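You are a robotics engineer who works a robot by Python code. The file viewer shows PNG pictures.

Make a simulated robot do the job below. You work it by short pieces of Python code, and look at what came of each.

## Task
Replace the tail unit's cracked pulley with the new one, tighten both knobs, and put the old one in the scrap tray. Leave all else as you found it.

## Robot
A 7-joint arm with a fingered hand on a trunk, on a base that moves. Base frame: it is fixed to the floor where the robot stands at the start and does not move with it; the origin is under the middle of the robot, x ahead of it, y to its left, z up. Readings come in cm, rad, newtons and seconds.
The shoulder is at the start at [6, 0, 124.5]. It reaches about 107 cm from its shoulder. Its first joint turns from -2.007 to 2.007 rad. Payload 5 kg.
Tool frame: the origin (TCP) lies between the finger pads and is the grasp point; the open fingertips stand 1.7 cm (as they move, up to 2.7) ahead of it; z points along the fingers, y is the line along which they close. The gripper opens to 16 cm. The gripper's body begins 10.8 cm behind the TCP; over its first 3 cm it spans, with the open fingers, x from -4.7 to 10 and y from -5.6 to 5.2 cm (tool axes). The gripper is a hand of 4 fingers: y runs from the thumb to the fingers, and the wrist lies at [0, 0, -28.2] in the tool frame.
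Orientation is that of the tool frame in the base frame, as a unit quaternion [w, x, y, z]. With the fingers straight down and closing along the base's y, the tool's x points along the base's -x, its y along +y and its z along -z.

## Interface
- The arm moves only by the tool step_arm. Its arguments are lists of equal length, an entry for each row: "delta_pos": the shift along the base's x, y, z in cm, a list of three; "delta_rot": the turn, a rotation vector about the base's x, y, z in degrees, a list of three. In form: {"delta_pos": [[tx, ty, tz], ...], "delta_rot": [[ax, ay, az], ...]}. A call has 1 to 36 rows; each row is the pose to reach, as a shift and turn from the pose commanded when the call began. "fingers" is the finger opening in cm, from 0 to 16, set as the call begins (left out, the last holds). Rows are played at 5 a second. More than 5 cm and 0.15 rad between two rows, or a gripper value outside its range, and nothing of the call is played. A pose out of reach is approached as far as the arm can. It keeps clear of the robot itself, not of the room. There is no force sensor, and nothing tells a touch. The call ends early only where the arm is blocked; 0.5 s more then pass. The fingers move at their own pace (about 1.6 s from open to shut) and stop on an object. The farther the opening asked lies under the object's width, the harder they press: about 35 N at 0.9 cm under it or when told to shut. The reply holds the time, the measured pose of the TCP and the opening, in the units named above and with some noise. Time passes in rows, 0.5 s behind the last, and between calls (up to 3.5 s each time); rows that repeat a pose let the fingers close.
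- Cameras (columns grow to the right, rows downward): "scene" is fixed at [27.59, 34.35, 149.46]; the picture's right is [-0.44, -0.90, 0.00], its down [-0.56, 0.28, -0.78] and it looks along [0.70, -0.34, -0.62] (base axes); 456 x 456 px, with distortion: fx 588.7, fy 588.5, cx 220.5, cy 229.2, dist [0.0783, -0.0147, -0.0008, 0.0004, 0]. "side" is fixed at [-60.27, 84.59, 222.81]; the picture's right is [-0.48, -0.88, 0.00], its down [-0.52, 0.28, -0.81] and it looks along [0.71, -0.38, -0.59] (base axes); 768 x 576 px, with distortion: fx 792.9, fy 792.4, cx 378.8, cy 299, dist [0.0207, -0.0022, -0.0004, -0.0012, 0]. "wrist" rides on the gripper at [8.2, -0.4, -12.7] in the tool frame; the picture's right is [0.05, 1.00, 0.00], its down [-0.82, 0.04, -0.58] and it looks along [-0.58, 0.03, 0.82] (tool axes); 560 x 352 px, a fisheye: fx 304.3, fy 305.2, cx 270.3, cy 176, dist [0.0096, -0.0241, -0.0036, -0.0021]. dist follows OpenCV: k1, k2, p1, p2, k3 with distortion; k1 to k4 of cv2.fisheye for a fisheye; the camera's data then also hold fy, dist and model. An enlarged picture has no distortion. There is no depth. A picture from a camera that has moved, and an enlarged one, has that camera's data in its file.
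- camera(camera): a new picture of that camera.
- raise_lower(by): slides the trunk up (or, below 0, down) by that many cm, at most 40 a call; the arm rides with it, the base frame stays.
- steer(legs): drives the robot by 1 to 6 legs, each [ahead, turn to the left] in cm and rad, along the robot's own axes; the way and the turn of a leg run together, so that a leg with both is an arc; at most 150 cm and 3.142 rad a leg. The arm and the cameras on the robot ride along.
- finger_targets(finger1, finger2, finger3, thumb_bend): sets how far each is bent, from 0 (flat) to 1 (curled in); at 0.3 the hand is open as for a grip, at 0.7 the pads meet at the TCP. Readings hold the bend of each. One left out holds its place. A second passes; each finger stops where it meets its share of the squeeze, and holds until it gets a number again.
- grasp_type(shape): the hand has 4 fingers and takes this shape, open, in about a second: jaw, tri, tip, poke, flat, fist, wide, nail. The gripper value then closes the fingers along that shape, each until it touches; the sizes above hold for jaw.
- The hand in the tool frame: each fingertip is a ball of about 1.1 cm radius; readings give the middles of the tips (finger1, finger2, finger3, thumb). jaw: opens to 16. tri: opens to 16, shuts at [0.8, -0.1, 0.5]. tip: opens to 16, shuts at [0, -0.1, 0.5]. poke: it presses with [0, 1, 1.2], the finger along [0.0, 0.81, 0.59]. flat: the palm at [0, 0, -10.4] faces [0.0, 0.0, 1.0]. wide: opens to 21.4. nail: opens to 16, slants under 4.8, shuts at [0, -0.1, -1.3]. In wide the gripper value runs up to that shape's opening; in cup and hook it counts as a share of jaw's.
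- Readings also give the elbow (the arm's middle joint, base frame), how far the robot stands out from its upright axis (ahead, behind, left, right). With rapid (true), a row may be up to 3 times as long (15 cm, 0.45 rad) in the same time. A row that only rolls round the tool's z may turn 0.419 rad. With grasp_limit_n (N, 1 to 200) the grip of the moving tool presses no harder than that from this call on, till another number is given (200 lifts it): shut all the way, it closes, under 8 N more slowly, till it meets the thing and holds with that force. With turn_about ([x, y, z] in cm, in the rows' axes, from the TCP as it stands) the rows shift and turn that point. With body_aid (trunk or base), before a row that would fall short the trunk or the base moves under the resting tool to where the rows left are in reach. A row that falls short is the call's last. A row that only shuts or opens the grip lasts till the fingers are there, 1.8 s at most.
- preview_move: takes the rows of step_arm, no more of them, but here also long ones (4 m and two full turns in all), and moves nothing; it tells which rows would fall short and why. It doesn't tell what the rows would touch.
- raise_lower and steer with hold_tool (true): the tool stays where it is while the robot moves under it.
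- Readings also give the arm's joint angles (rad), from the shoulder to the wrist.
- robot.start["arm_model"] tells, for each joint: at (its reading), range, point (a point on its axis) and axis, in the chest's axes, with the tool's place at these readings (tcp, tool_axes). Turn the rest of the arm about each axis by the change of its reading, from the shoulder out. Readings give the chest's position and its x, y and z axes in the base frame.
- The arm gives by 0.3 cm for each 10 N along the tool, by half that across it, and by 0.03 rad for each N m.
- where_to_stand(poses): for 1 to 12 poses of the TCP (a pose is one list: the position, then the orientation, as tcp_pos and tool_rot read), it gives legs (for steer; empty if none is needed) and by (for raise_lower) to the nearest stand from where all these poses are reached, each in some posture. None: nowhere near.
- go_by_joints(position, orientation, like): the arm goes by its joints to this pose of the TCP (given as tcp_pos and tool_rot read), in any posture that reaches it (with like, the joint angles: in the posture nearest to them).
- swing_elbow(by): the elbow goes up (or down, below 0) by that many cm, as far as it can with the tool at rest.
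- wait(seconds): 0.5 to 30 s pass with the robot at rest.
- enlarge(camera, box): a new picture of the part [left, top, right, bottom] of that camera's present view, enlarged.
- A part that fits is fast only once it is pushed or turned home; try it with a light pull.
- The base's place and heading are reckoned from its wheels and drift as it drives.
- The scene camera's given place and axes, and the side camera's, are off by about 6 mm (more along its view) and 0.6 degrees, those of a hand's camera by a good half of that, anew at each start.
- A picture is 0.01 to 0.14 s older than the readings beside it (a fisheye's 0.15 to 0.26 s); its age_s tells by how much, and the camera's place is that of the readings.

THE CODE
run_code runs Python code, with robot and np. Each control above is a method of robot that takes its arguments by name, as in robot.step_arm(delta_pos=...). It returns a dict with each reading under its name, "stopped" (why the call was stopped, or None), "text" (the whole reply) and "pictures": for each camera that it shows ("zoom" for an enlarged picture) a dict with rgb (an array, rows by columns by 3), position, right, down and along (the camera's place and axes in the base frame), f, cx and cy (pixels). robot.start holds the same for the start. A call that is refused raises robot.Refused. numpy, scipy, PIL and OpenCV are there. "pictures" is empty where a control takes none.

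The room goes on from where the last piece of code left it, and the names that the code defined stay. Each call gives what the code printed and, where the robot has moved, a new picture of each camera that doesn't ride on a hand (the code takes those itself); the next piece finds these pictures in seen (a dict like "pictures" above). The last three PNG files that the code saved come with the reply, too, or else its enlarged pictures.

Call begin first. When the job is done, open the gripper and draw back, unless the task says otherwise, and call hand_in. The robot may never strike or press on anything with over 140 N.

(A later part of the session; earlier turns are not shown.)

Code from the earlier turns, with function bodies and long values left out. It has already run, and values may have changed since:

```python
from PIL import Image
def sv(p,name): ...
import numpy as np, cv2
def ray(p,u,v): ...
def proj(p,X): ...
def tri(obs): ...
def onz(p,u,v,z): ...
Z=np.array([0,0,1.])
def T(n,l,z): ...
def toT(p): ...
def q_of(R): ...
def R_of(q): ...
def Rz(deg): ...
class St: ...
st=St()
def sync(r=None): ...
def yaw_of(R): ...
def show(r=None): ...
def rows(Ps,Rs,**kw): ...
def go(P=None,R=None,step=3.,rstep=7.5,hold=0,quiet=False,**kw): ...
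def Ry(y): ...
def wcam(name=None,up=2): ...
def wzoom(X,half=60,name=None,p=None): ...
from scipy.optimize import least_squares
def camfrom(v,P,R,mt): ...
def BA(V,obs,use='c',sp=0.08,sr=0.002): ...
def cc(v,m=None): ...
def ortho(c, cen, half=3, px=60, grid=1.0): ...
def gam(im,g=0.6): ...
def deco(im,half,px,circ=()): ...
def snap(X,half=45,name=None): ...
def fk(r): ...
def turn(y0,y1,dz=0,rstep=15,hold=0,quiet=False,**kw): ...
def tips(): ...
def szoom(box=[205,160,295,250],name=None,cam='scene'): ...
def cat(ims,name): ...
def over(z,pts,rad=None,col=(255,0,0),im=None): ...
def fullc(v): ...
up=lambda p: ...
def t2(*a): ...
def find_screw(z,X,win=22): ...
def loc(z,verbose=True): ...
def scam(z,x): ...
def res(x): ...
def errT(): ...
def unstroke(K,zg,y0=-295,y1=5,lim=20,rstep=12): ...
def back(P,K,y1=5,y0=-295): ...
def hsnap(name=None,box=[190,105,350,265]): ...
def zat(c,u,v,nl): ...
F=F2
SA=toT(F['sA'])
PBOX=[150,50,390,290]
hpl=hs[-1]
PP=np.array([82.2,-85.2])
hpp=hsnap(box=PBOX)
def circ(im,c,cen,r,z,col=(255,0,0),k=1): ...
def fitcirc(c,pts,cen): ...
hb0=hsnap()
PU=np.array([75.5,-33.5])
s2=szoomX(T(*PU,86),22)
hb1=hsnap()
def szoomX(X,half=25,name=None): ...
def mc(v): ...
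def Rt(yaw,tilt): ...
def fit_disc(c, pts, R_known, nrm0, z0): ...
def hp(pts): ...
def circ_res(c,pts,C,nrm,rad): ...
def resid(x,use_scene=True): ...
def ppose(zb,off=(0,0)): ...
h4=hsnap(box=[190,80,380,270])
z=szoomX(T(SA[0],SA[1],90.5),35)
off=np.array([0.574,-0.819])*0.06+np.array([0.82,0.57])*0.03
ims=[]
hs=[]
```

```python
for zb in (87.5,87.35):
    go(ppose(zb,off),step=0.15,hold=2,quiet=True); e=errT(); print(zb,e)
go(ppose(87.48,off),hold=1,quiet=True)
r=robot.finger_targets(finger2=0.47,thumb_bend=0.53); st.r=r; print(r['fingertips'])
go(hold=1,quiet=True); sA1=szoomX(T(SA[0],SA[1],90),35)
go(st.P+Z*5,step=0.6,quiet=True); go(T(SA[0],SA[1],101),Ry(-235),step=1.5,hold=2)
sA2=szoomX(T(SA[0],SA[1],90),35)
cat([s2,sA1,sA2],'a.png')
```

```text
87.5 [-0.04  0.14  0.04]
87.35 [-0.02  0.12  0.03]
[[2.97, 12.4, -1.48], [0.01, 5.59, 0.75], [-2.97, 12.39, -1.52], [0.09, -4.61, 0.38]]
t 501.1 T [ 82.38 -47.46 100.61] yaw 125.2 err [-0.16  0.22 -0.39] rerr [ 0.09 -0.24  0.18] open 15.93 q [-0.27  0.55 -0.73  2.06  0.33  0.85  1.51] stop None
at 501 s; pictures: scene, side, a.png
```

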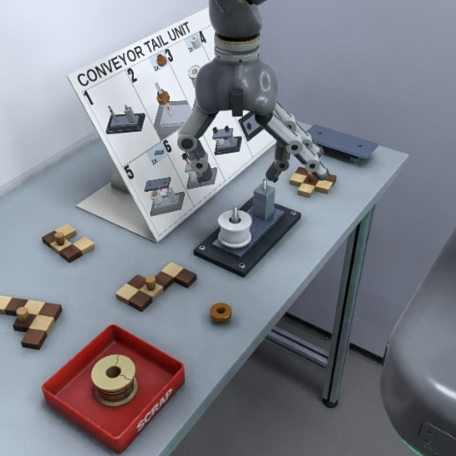

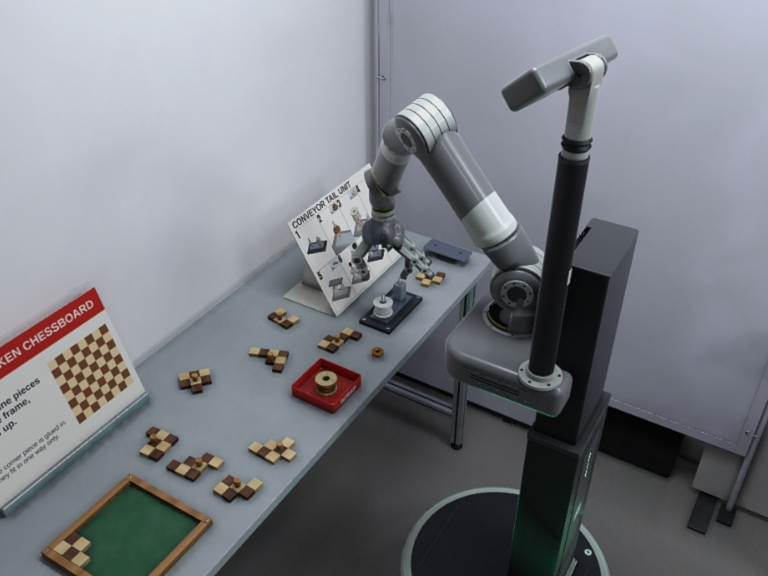

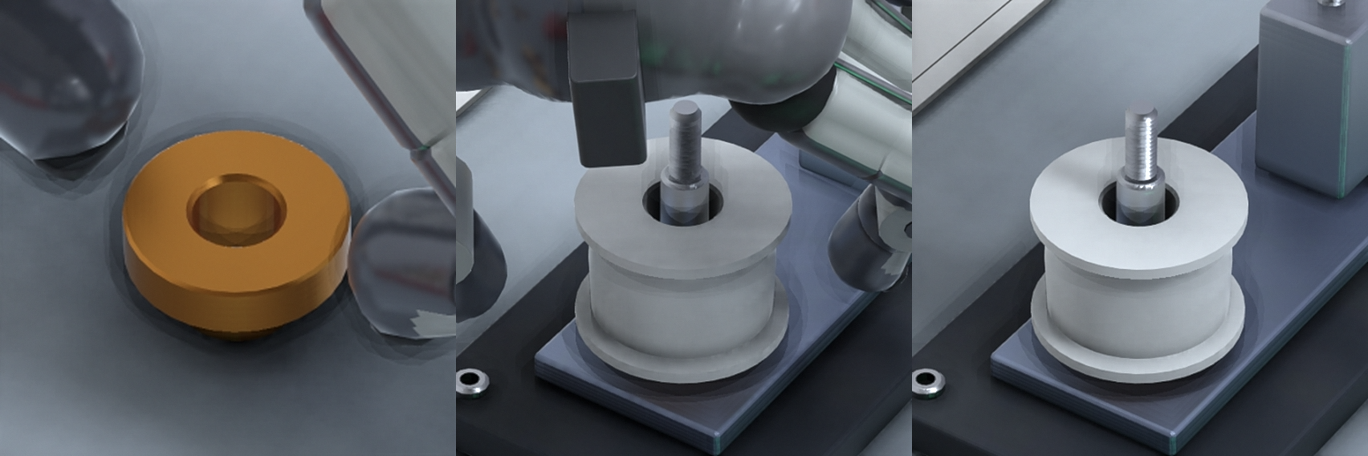

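```python
r=robot.grasp_type(shape='nail'); st.r=r
go(T(*PU,98),Ry(-270),fingers=3.9,quiet=True); go(T(*PU,90),step=1.5,hold=4,quiet=True); go(T(*PU,86.35),step=0.6,hold=3)
hb2=hsnap(); cat([hb0,hb1,hb2],'a.png'); szoomX(T(*PU,86),22,'b.png')
```

```text
t 507.9 T [ 75.37 -33.43  86.24] yaw 89.8 err [-0.13  0.07 -0.11] rerr [-0.1  -0.06 -0.16] open 3.81 q [-0.43  0.74 -0.49  2.32  1.06  0.41  1.97] stop None
at 508 s; pictures: scene, side, a.png, b.png
```

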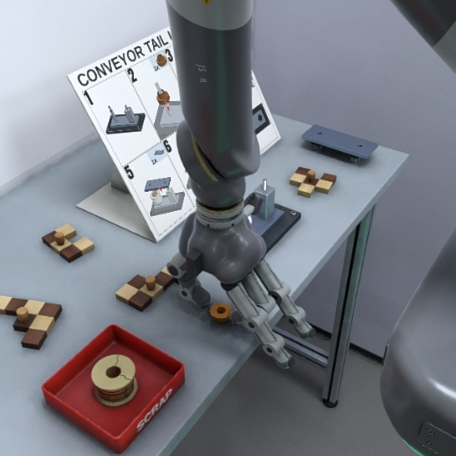

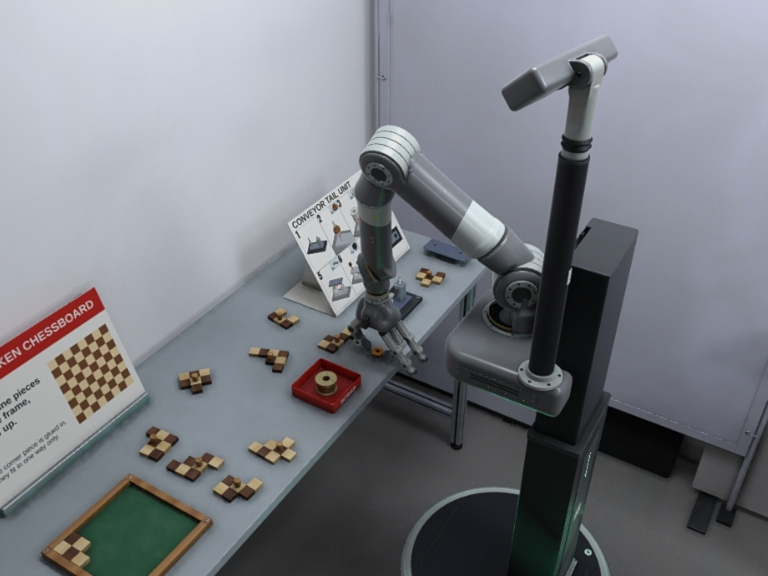

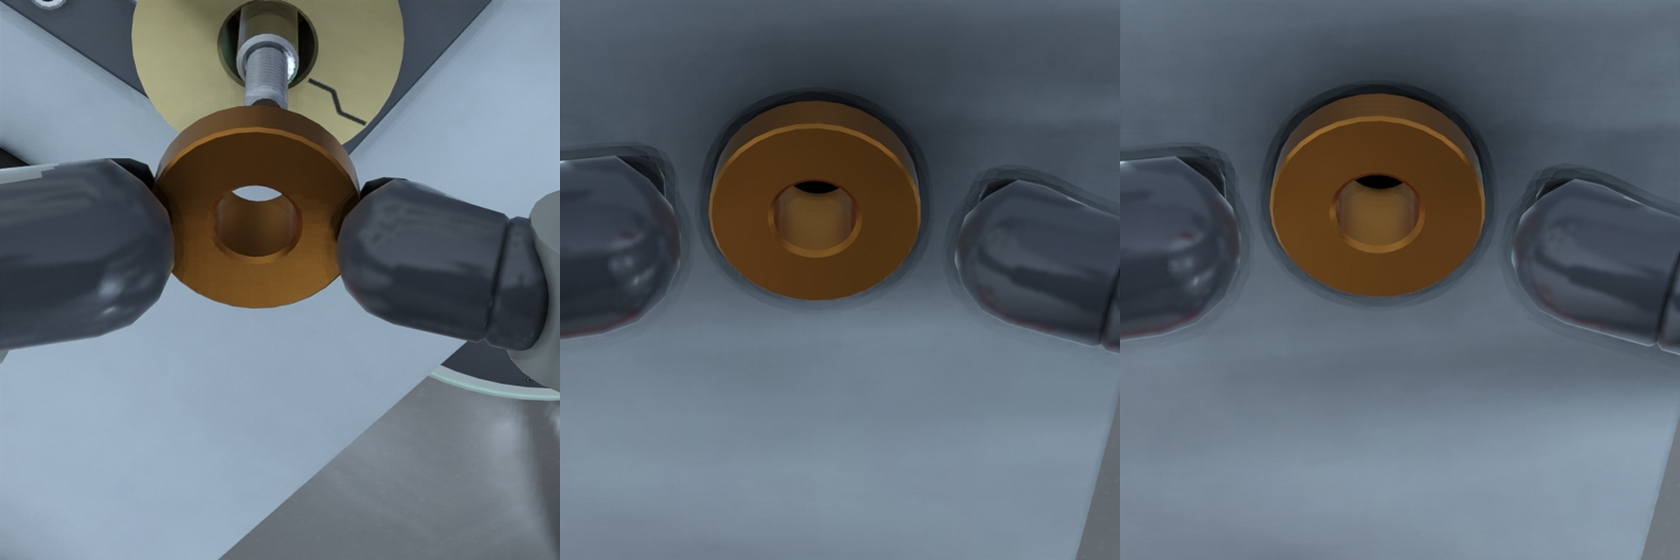

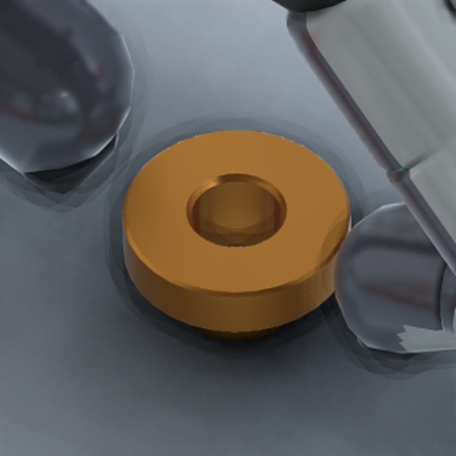

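```python
go(st.P+st.R[:,0]*0.2-Z*0.05,hold=2,quiet=True); h0=hsnap()
go(fingers=1.8,hold=8,grasp_limit_n=18,quiet=True); print(st.r['fingertips'],st.r['opening']); h1=hsnap(); s1=szoomX(T(*PU,86),22)
go(st.P+Z*0.8,step=0.2,hold=2,quiet=True); print(st.r['fingertips'],st.r['opening']); h2=hsnap(); s2_=szoomX(T(*PU,86),22)
cat([h0,h1,h2],'a.png'); cat([s1,s2_],'b.png')
```

```text
[[3.03, 11.45, -0.73], [-0.01, 2.16, -1.26], [-3.02, 11.47, -0.62], [0.04, -2.62, -1.39]] 2.42
[[3.01, 10.35, 0.0], [-0.01, 2.1, -1.19], [-2.97, 10.49, 0.03], [-0.08, -2.5, -1.37]] 2.06
at 513 s; pictures: scene, side, a.png, b.png
```

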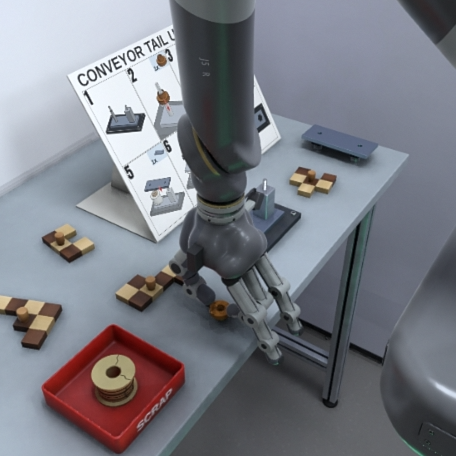

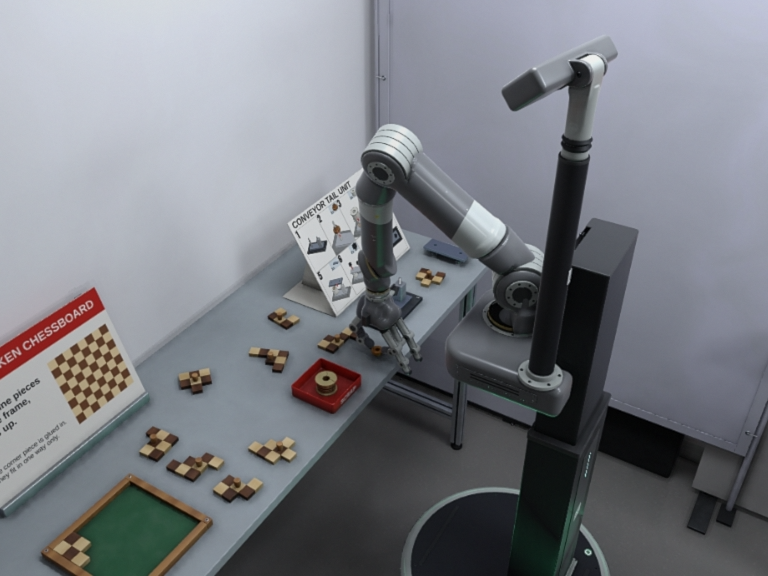

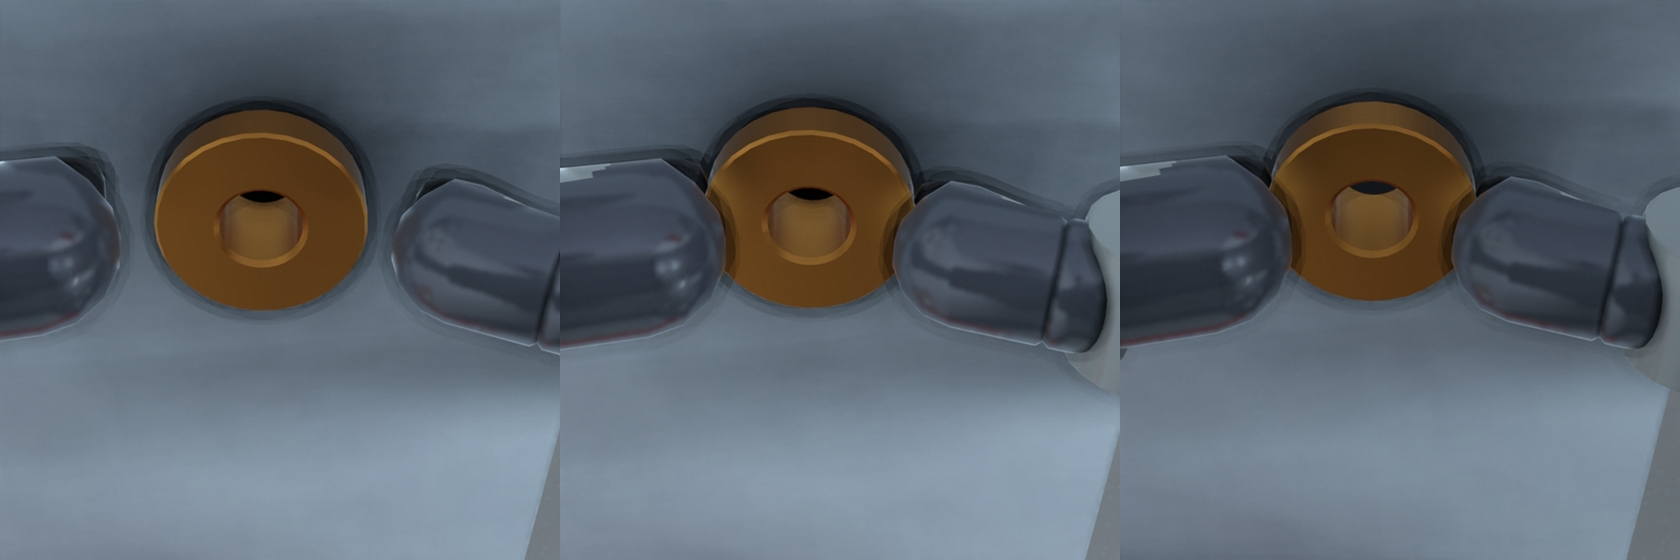

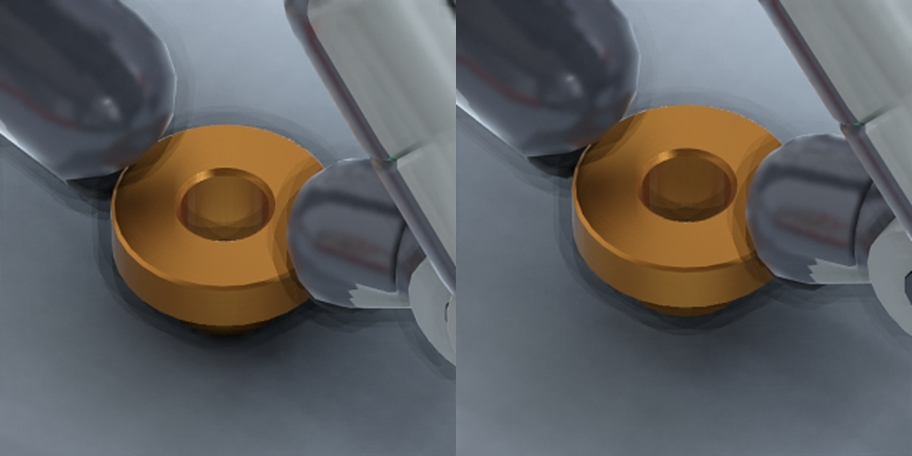

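```python
Pn=st.P.copy(); Pn[2]=86.45
go(Pn,step=0.15,hold=2,quiet=True); go(fingers=4.0,hold=5,quiet=True); Pn[2]=85.55
go(Pn,step=0.3,hold=2); h0=hsnap()
go(fingers=1.8,hold=8,grasp_limit_n=15,quiet=True); print(st.r['fingertips'],st.r['opening']); h1=hsnap(); s1=szoomX(T(*PU,86),22)
go(st.P+Z*1.0,step=0.2,hold=2,quiet=True); print(st.r['fingertips'],st.r['opening']); h2=hsnap(); s2_=szoomX(T(*PU,86),22)
cat([h0,h1,h2],'a.png'); cat([s1,s2_],'b.png')
```

```text
t 517.8 T [ 75.3  -33.69  85.35] yaw 89.8 err [-0.2   0.01 -0.2 ] rerr [-0.1  -0.06 -0.16] open 4.0 q [-0.4   0.76 -0.46  2.31  1.11  0.38  1.93] stop None
[[2.98, 10.58, 0.0], [-0.04, 2.22, -1.2], [-3.01, 9.56, 0.38], [0.02, -2.6, -1.32]] 2.56
[[2.98, 10.58, 0.0], [-0.04, 2.22, -1.2], [-3.01, 9.56, 0.38], [0.02, -2.6, -1.32]] 2.52
at 522 s; pictures: scene, side, a.png, b.png
```

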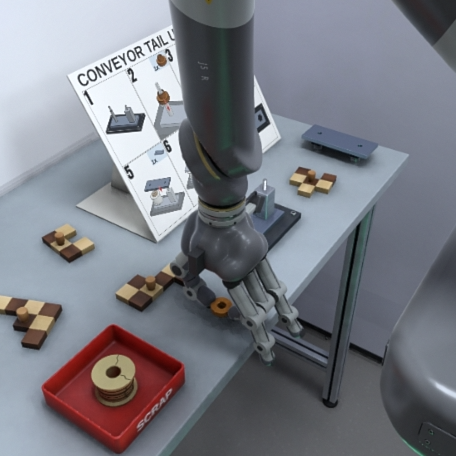

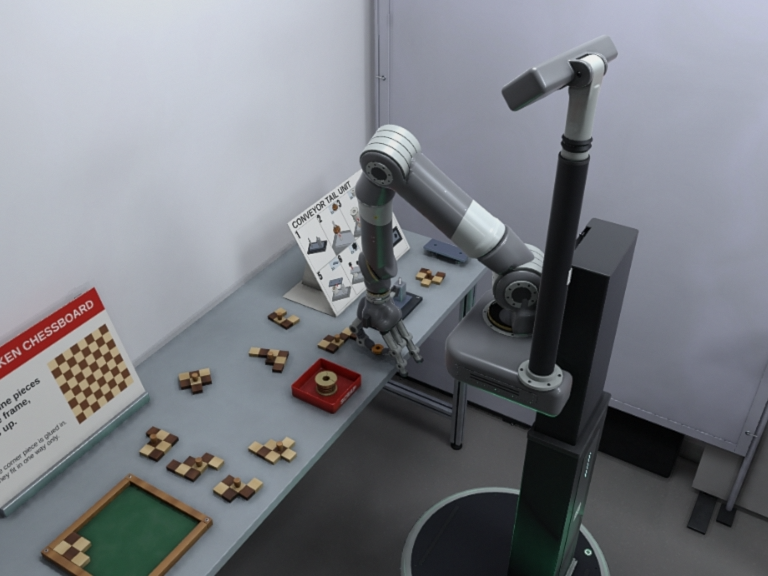

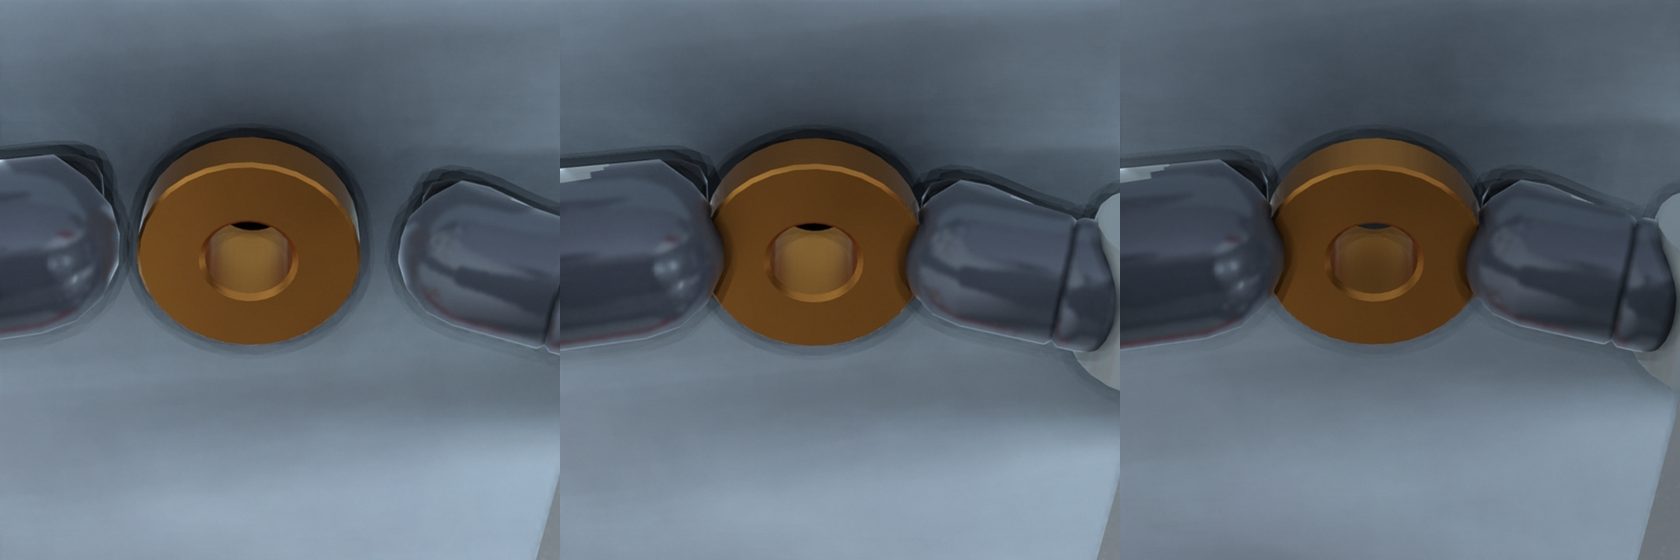

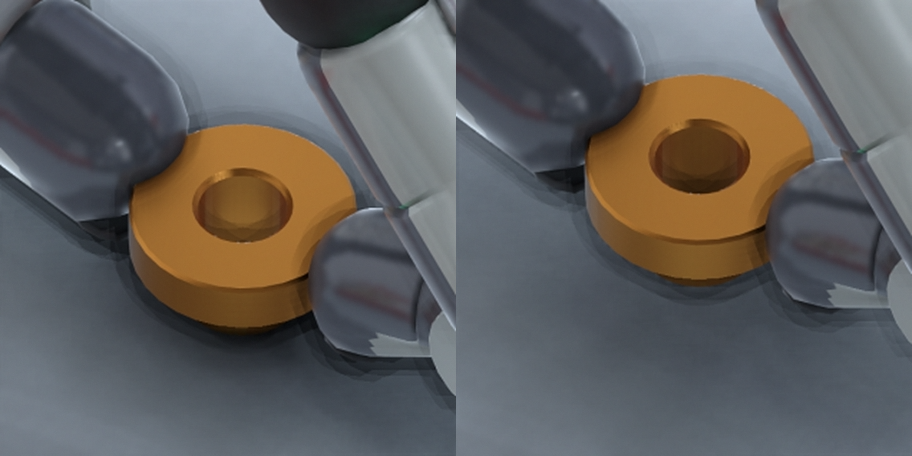

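```python
go(st.P+Z*11,step=1.2,quiet=True); go(T(SA[0],SA[1],97.5),Ry(-235),step=1.5,rstep=5,hold=3)
h5=hsnap(box=[215,130,315,230]); s5=szoomX(T(SA[0],SA[1],95.5),32)
Image.fromarray(cv2.resize(gam(h5['rgb'],0.7),None,fx=2,fy=2,interpolation=cv2.INTER_CUBIC)).save('a.png')
Image.fromarray(cv2.resize(gam(s5['rgb'],0.9),None,fx=2,fy=2,interpolation=cv2.INTER_CUBIC)).save('b.png')
```

```text
t 527.5 T [ 82.55 -47.49  97.15] yaw 124.7 err [ 0.01  0.19 -0.35] rerr [ 0.08 -0.08 -0.29] open 2.51 q [-0.22  0.61 -0.67  2.06  0.42  0.77  1.49] stop None
at 527 s; pictures: scene, side, a.png, b.png
```

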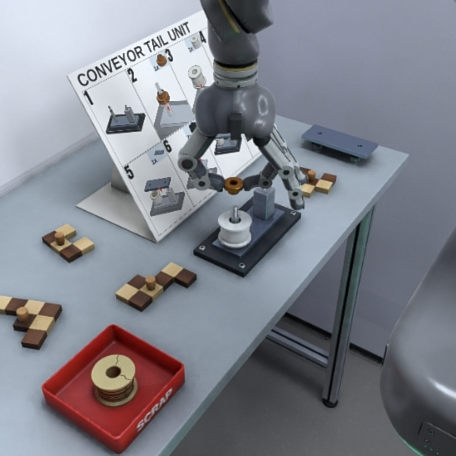

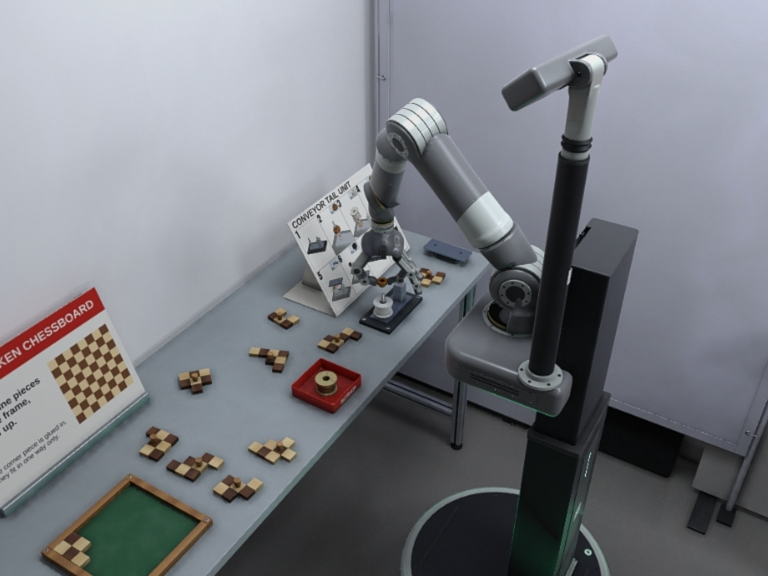

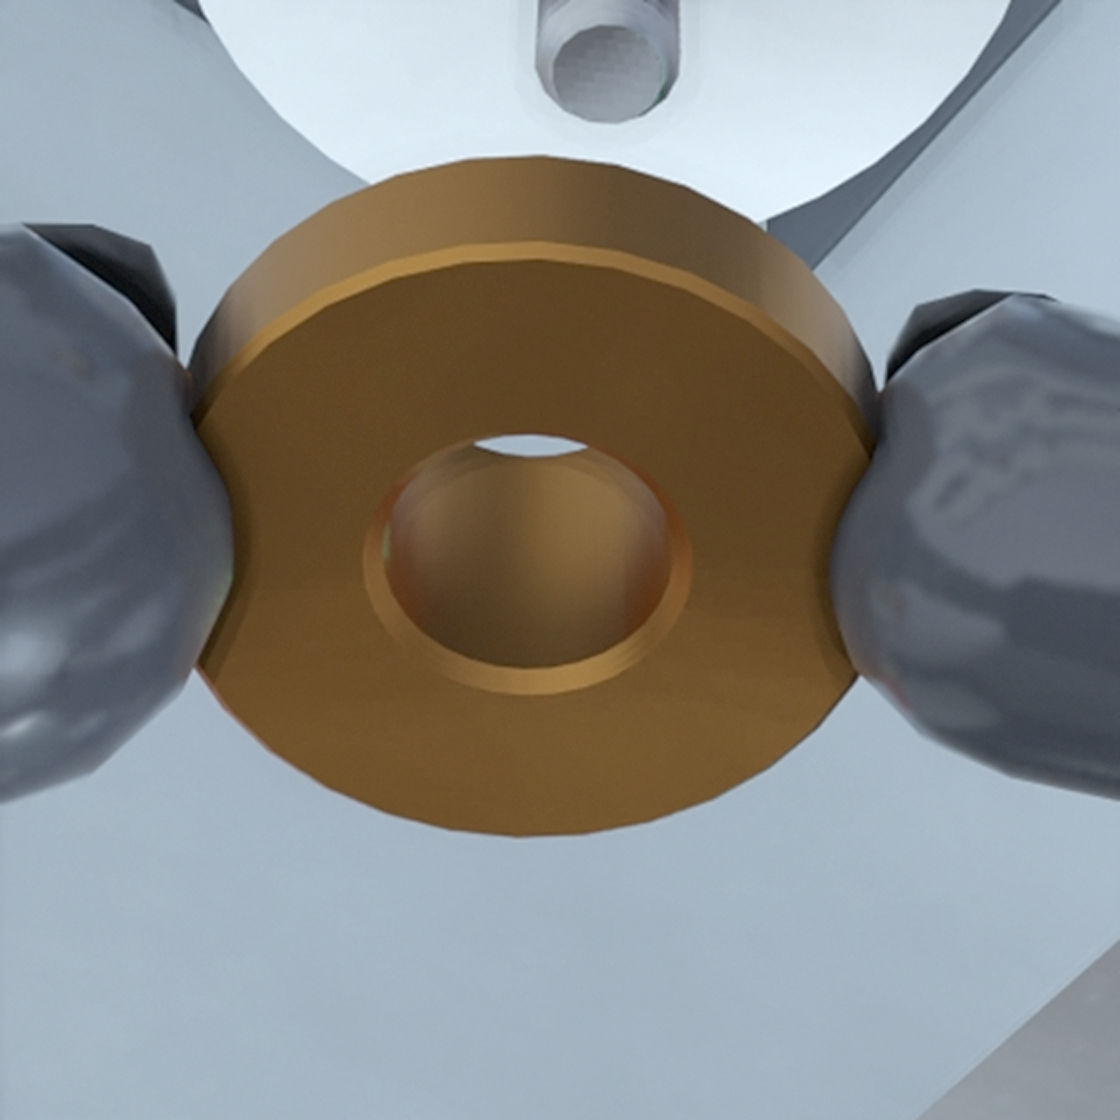

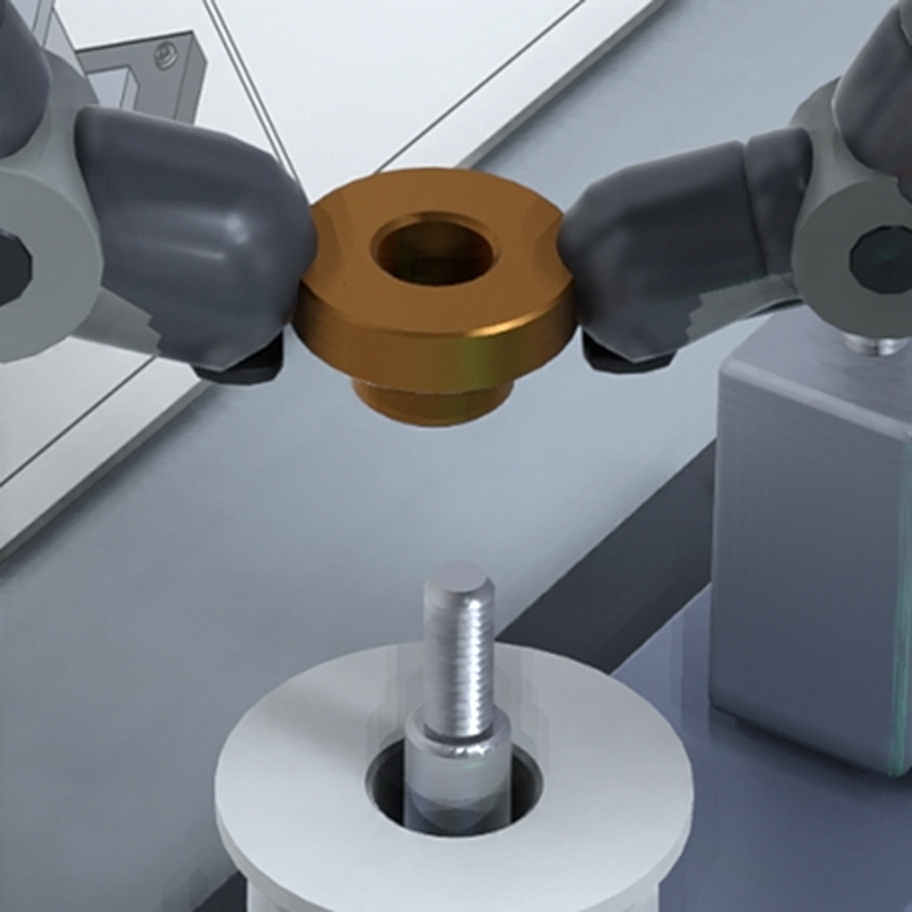

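```python
c=cc(h5)
pts=hp([(363,562),(692,566),(530,433),(527,694)]); pts2=hp([(535,260),(528,836),(270,750),(790,755),(270,345),(790,350)])
def res(x): return circ_res(c,pts,x[:3],Z,x[3])+circ_res(c,pts2,x[:3],Z,1.54)
s=least_squares(res,np.r_[st.P+Z,0.7]); Cb_=s.x[:3]; print('bush top',toT(Cb_),s.x[3],np.abs(s.fun).max(),'tool',st.R.T@(Cb_-st.P))
print('on z',toT(onz(c,*hp([(528,560)])[0],st.P[2]+1.0)))
stud=onz(c,*hp([(609,74)])[0],94.06); print('stud',toT(stud))
Bt=st.R.T@(Cb_-st.P)
def bpose(ztcp,off=(0,0)):
    p=T(SA[0]+off[0],SA[1]+off[1],0)-(Ry(-235)@Bt)*[1,1,0]; p[2]=ztcp; return p
ims=[];hs=[]
for z in (95.6,94.3,93.5):
    go(bpose(z),step=0.3,hold=2,quiet=True); e=errT(); print(z,e)
    ims.append(szoomX(T(SA[0],SA[1],93.3),25)); h=hsnap(box=[215,130,315,230]); im=gam(h['rgb'],0.7).copy(); circ(im,cc(h),SA,0.3,94.06,(255,0,0)); hs.append(im)
    if e[2]>0.25: break
cat(ims,'a.png'); cat(hs,'b.png')
```

```text
bush top [ 82.6  -47.57  98.66] 0.7001139190377422 0.022995841650029325 tool [-0.05 -0.11 -1.16]
on z [ 82.55 -47.51  98.5 ]
stud [ 82.33 -47.74  94.06]
95.6 [ 0.02 -0.05 -0.12]
94.3 [-0.02  0.12 -0.15]
93.5 [ 0.07 -0.03 -0.08]
at 532 s; pictures: scene, side, a.png, b.png
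```

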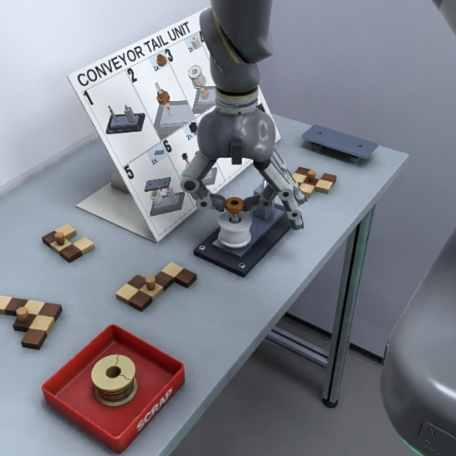

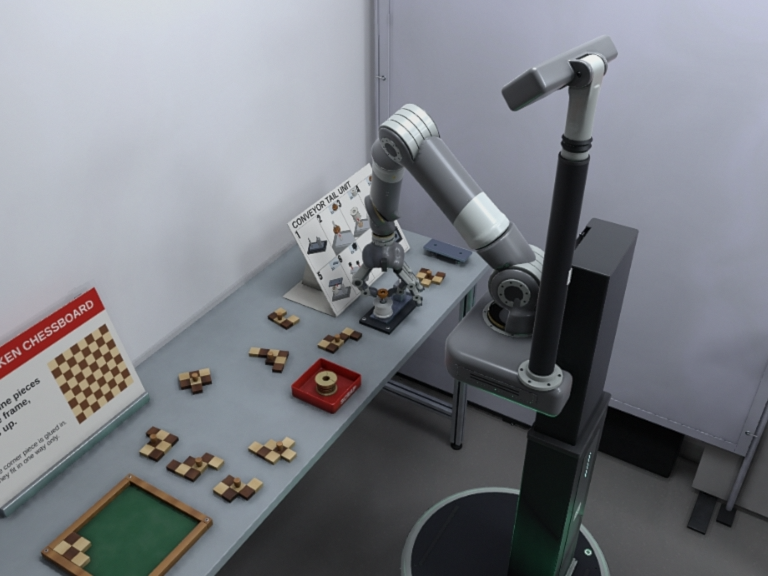

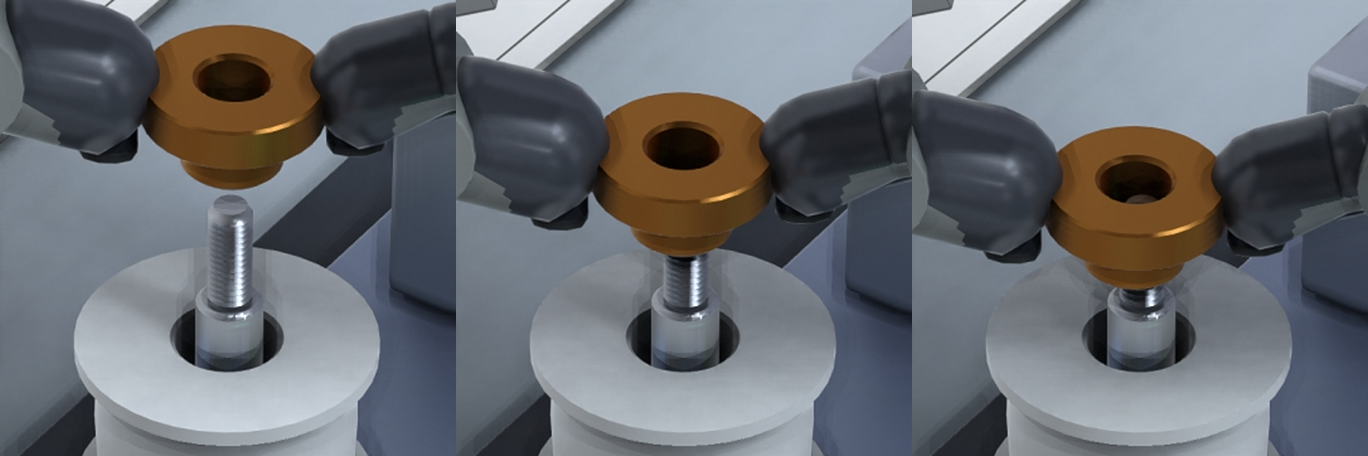

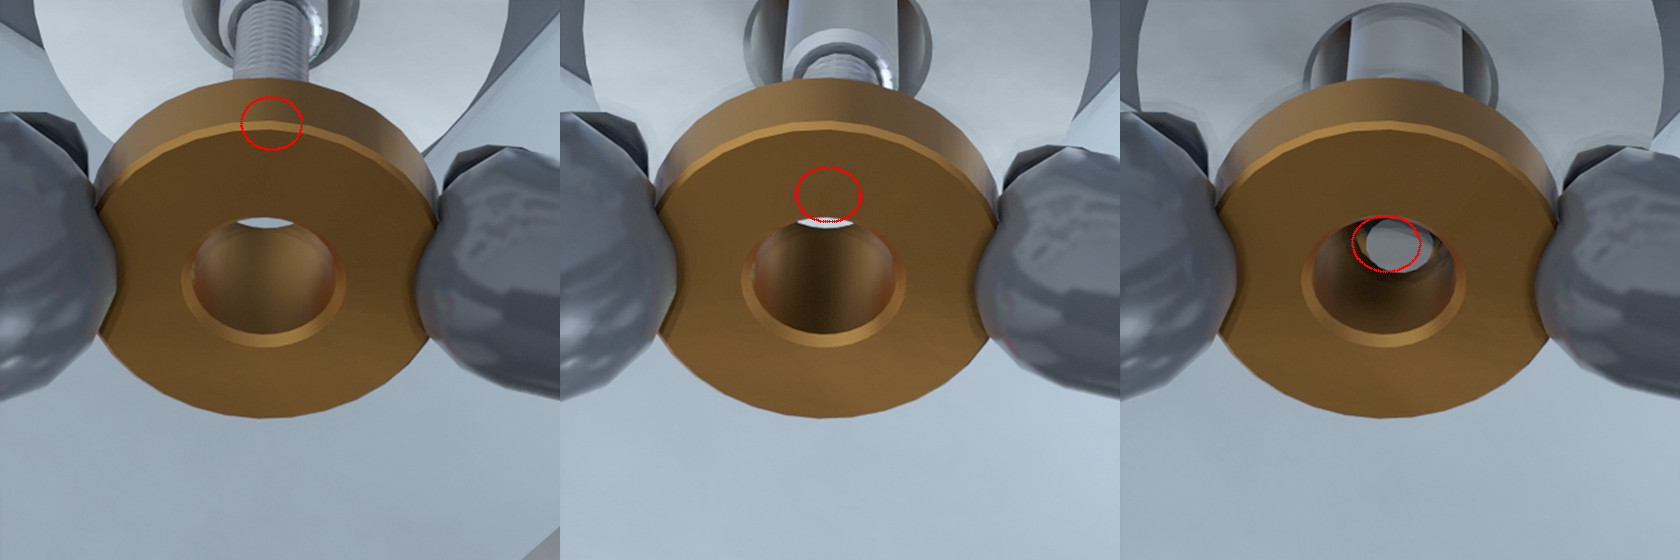

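```python
off=toT(Ry(-235)[:,1])[:2]*0.1
ims=[];hs=[]
for z in (93.1,92.7,92.3,91.9,91.6):
    go(bpose(z,off),step=0.15,hold=2,quiet=True); e=errT(); print(z,e,st.r['opening'])
    ims.append(szoomX(T(SA[0],SA[1],92.3),25)); h=hsnap(box=[215,130,315,230]); im=gam(h['rgb'],0.7).copy(); circ(im,cc(h),SA,0.3,94.06,(255,0,0)); hs.append(im)
    if e[2]>0.2: break
cat(ims[-4:],'a.png'); cat(hs[-3:],'b.png')
```

```text
93.1 [-0.    0.14 -0.02] 2.51
92.7 [-0.03  0.03 -0.06] 2.52
92.3 [ 0.02  0.2  -0.09] 2.52
91.9 [ 0.03  0.14 -0.03] 2.52
91.6 [-0.07  0.07 -0.2 ] 2.52
at 537 s; pictures: scene, side, a.png, b.png
```

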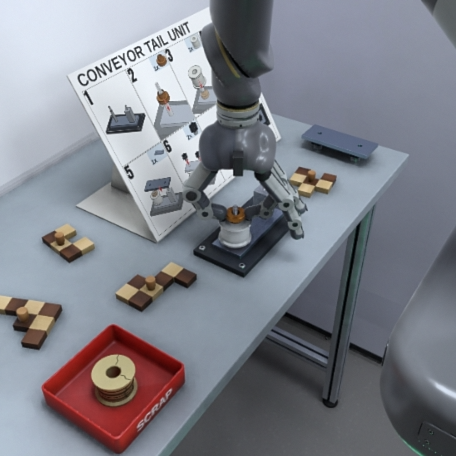

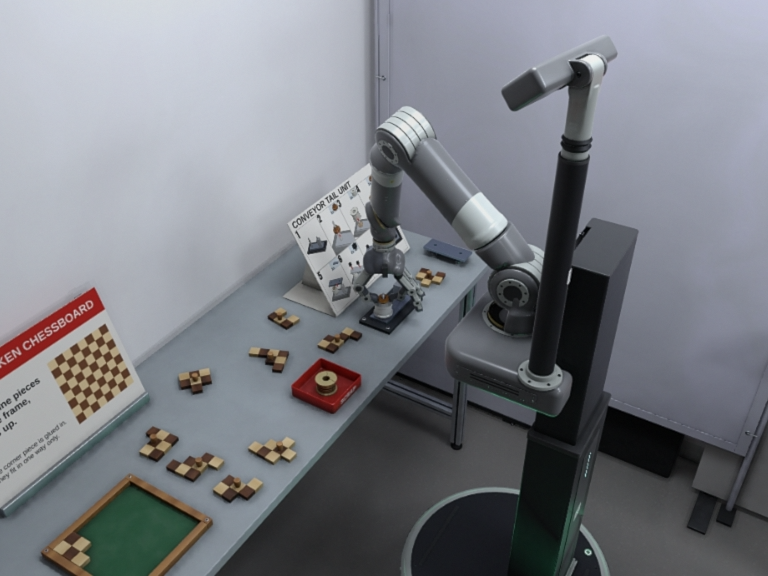

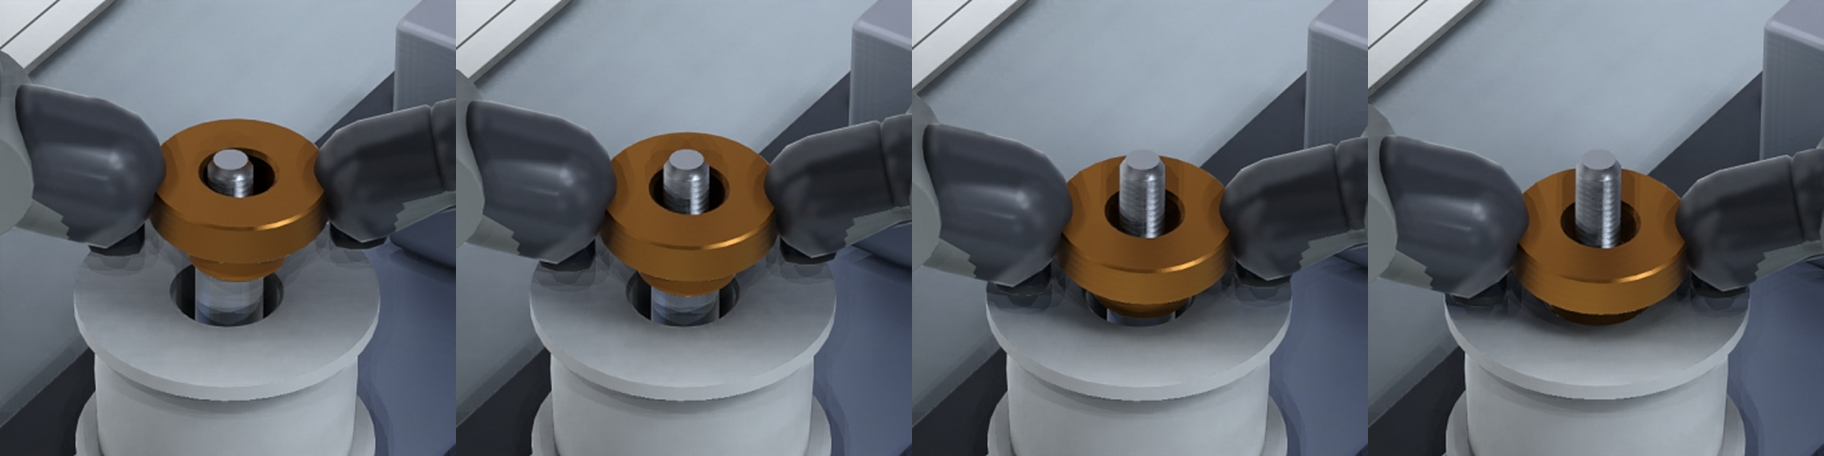

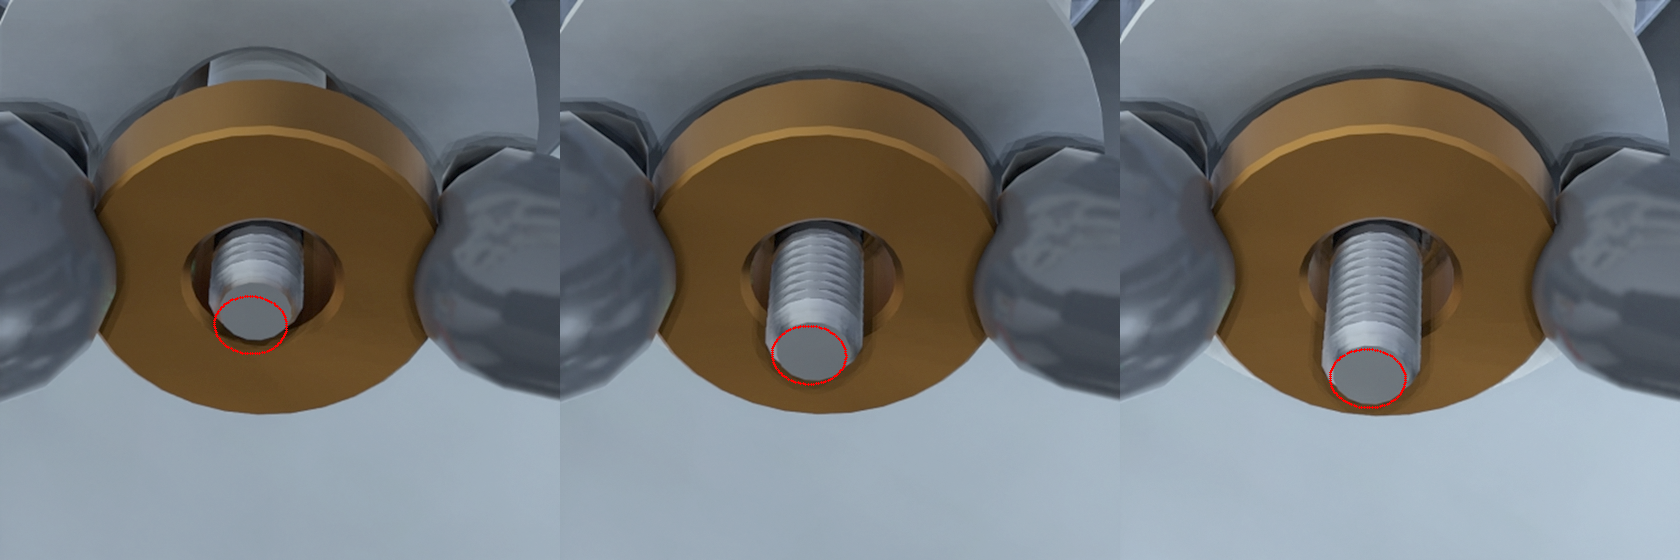

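```python
go(bpose(91.48,off),hold=2,quiet=True); go(fingers=4.2,hold=6,quiet=True)
go(st.P+Z*5,step=0.6,quiet=True); go(T(SA[0],SA[1],101),hold=1,quiet=True)
sA3=szoomX(T(SA[0],SA[1],90),35); cat([sA3,szoomX(T(SA[0],SA[1],91.8),25)],'a.png')
```

```text
at 543 s; pictures: scene, side, a.png
```

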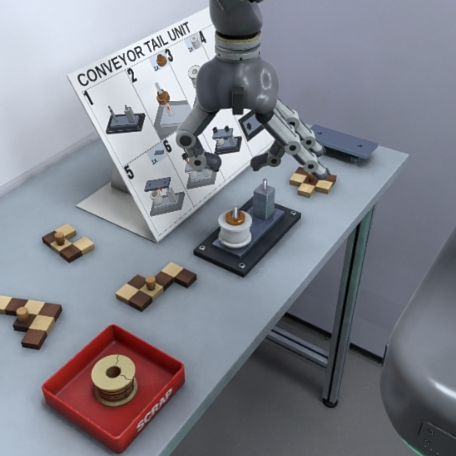

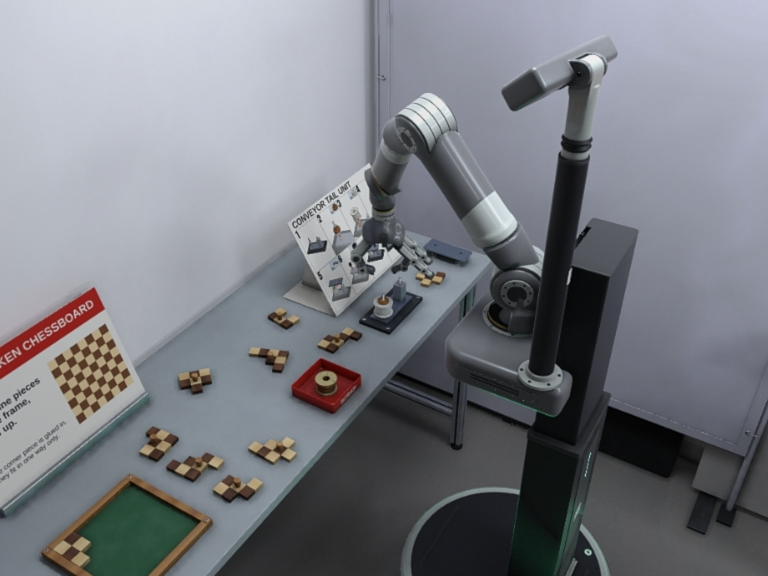

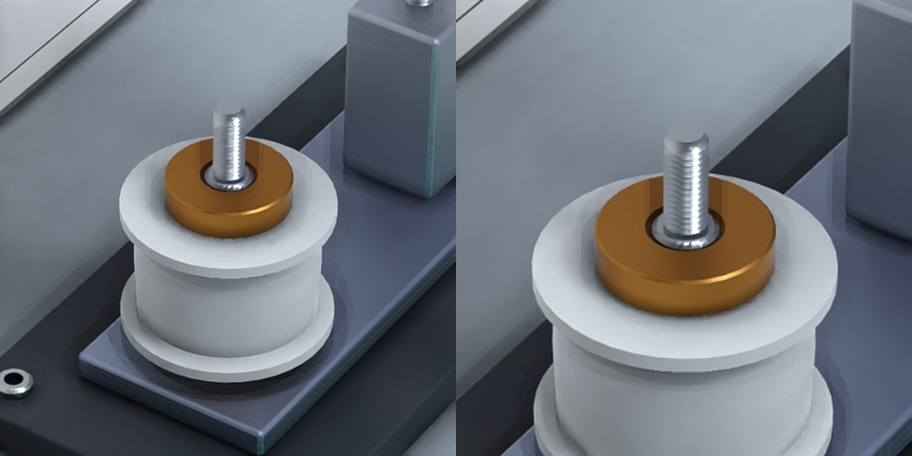

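```python
r=robot.grasp_type(shape='jaw'); st.r=r
go(T(82.2,-65,101),Ry(-180),fingers=7.4,quiet=True); go(T(*PP,98),hold=2,quiet=True); go(T(*PP,91.5),step=1.5,quiet=True); go(T(*PP,88.3),step=0.6,hold=3)
h0=hsnap(box=PBOX); cat([hpl,hpp,h0],'a.png'); szoomX(T(*PP,87),40,'b.png')
```

```text
t 551.6 T [ 82.08 -85.05  88.17] yaw -180.2 err [-0.12  0.15 -0.13] rerr [ 0.06  0.22 -0.2 ] open 7.37 q [ 0.68  1.12 -0.38  1.19  0.16  1.06  0.17] stop None
at 552 s; pictures: scene, side, a.png, b.png
```

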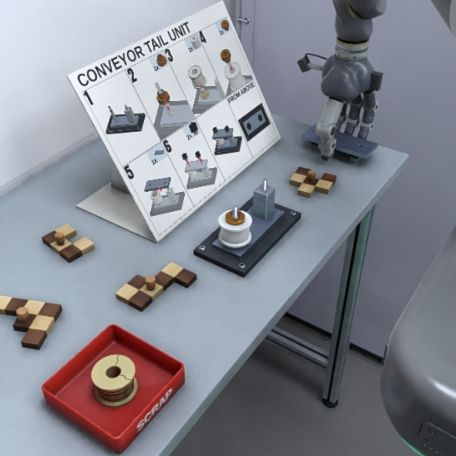

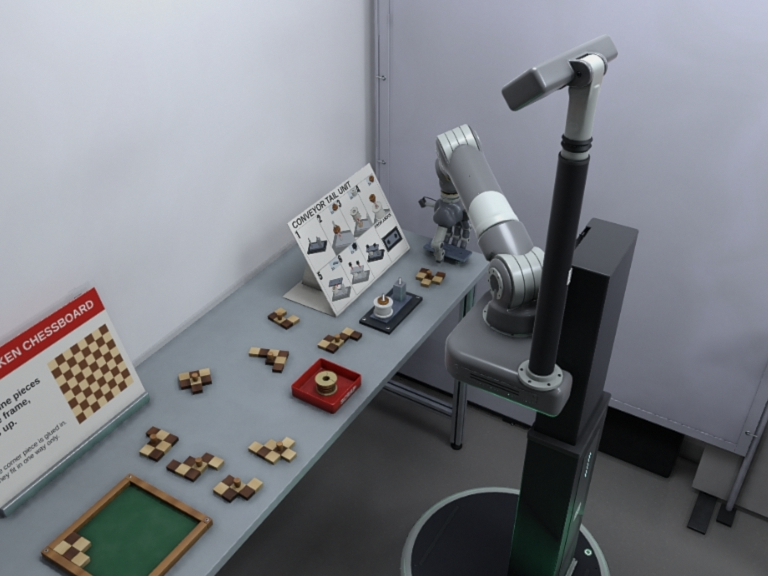

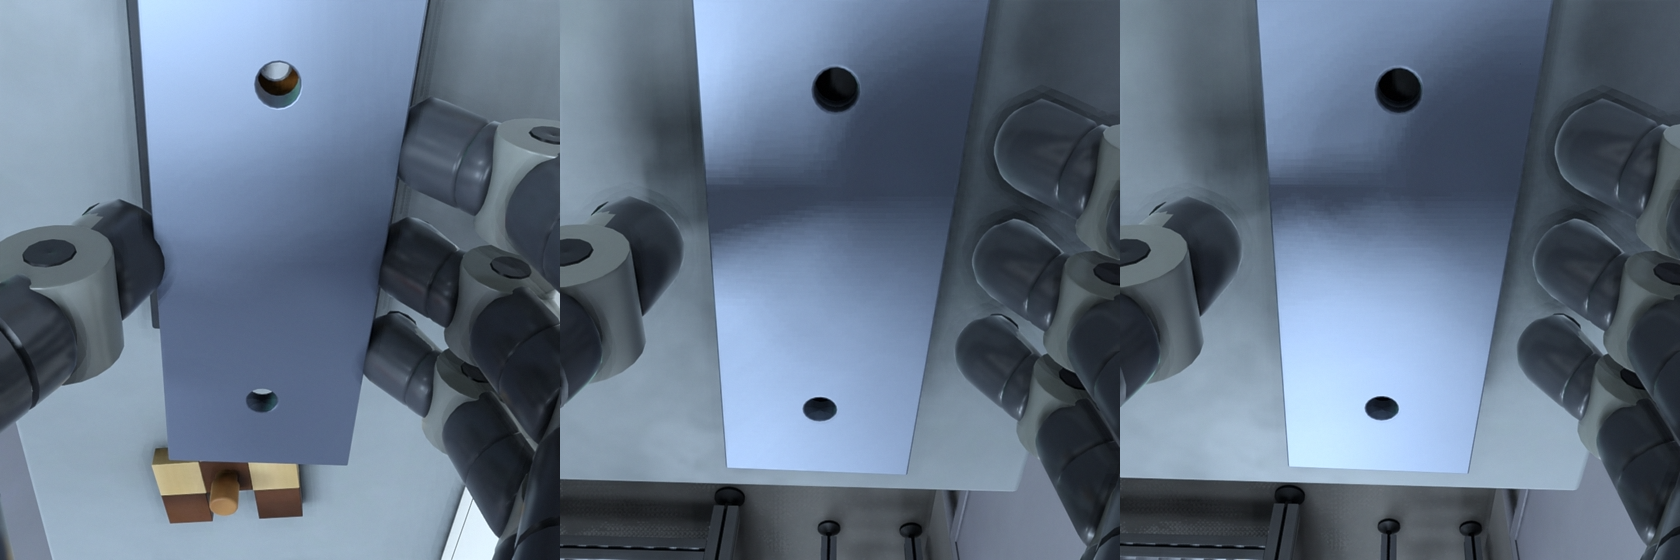

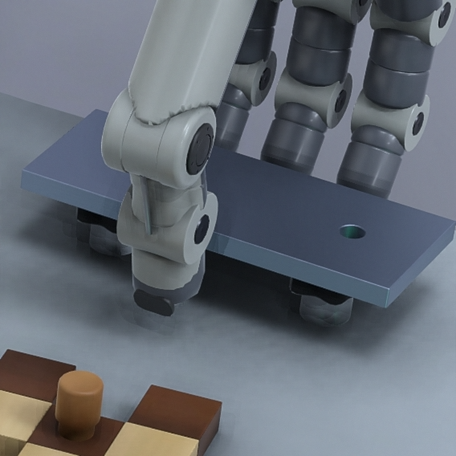

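```python
go(T(PP[0]-0.05,PP[1],88.38),hold=2,quiet=True)
go(fingers=0,hold=10,grasp_limit_n=20,quiet=True); print(st.r['fingertips'],st.r['opening']); h1=hsnap(box=PBOX); s1=szoomX(T(*PP,87),40)
go(st.P+Z*1.5,step=0.25,hold=2,quiet=True); print(st.r['opening']); h2=hsnap(box=PBOX)
cat([hpl,h1,h2],'a.png'); cat([s1,szoomX(T(*PP,87),40)],'b.png')
```

```text
[[3.03, 3.59, 0.66], [0.03, 3.64, 0.64], [-2.98, 3.59, 0.56], [0.04, -3.83, 0.38]] 5.02
5.01
at 557 s; pictures: scene, side, a.png, b.png
```

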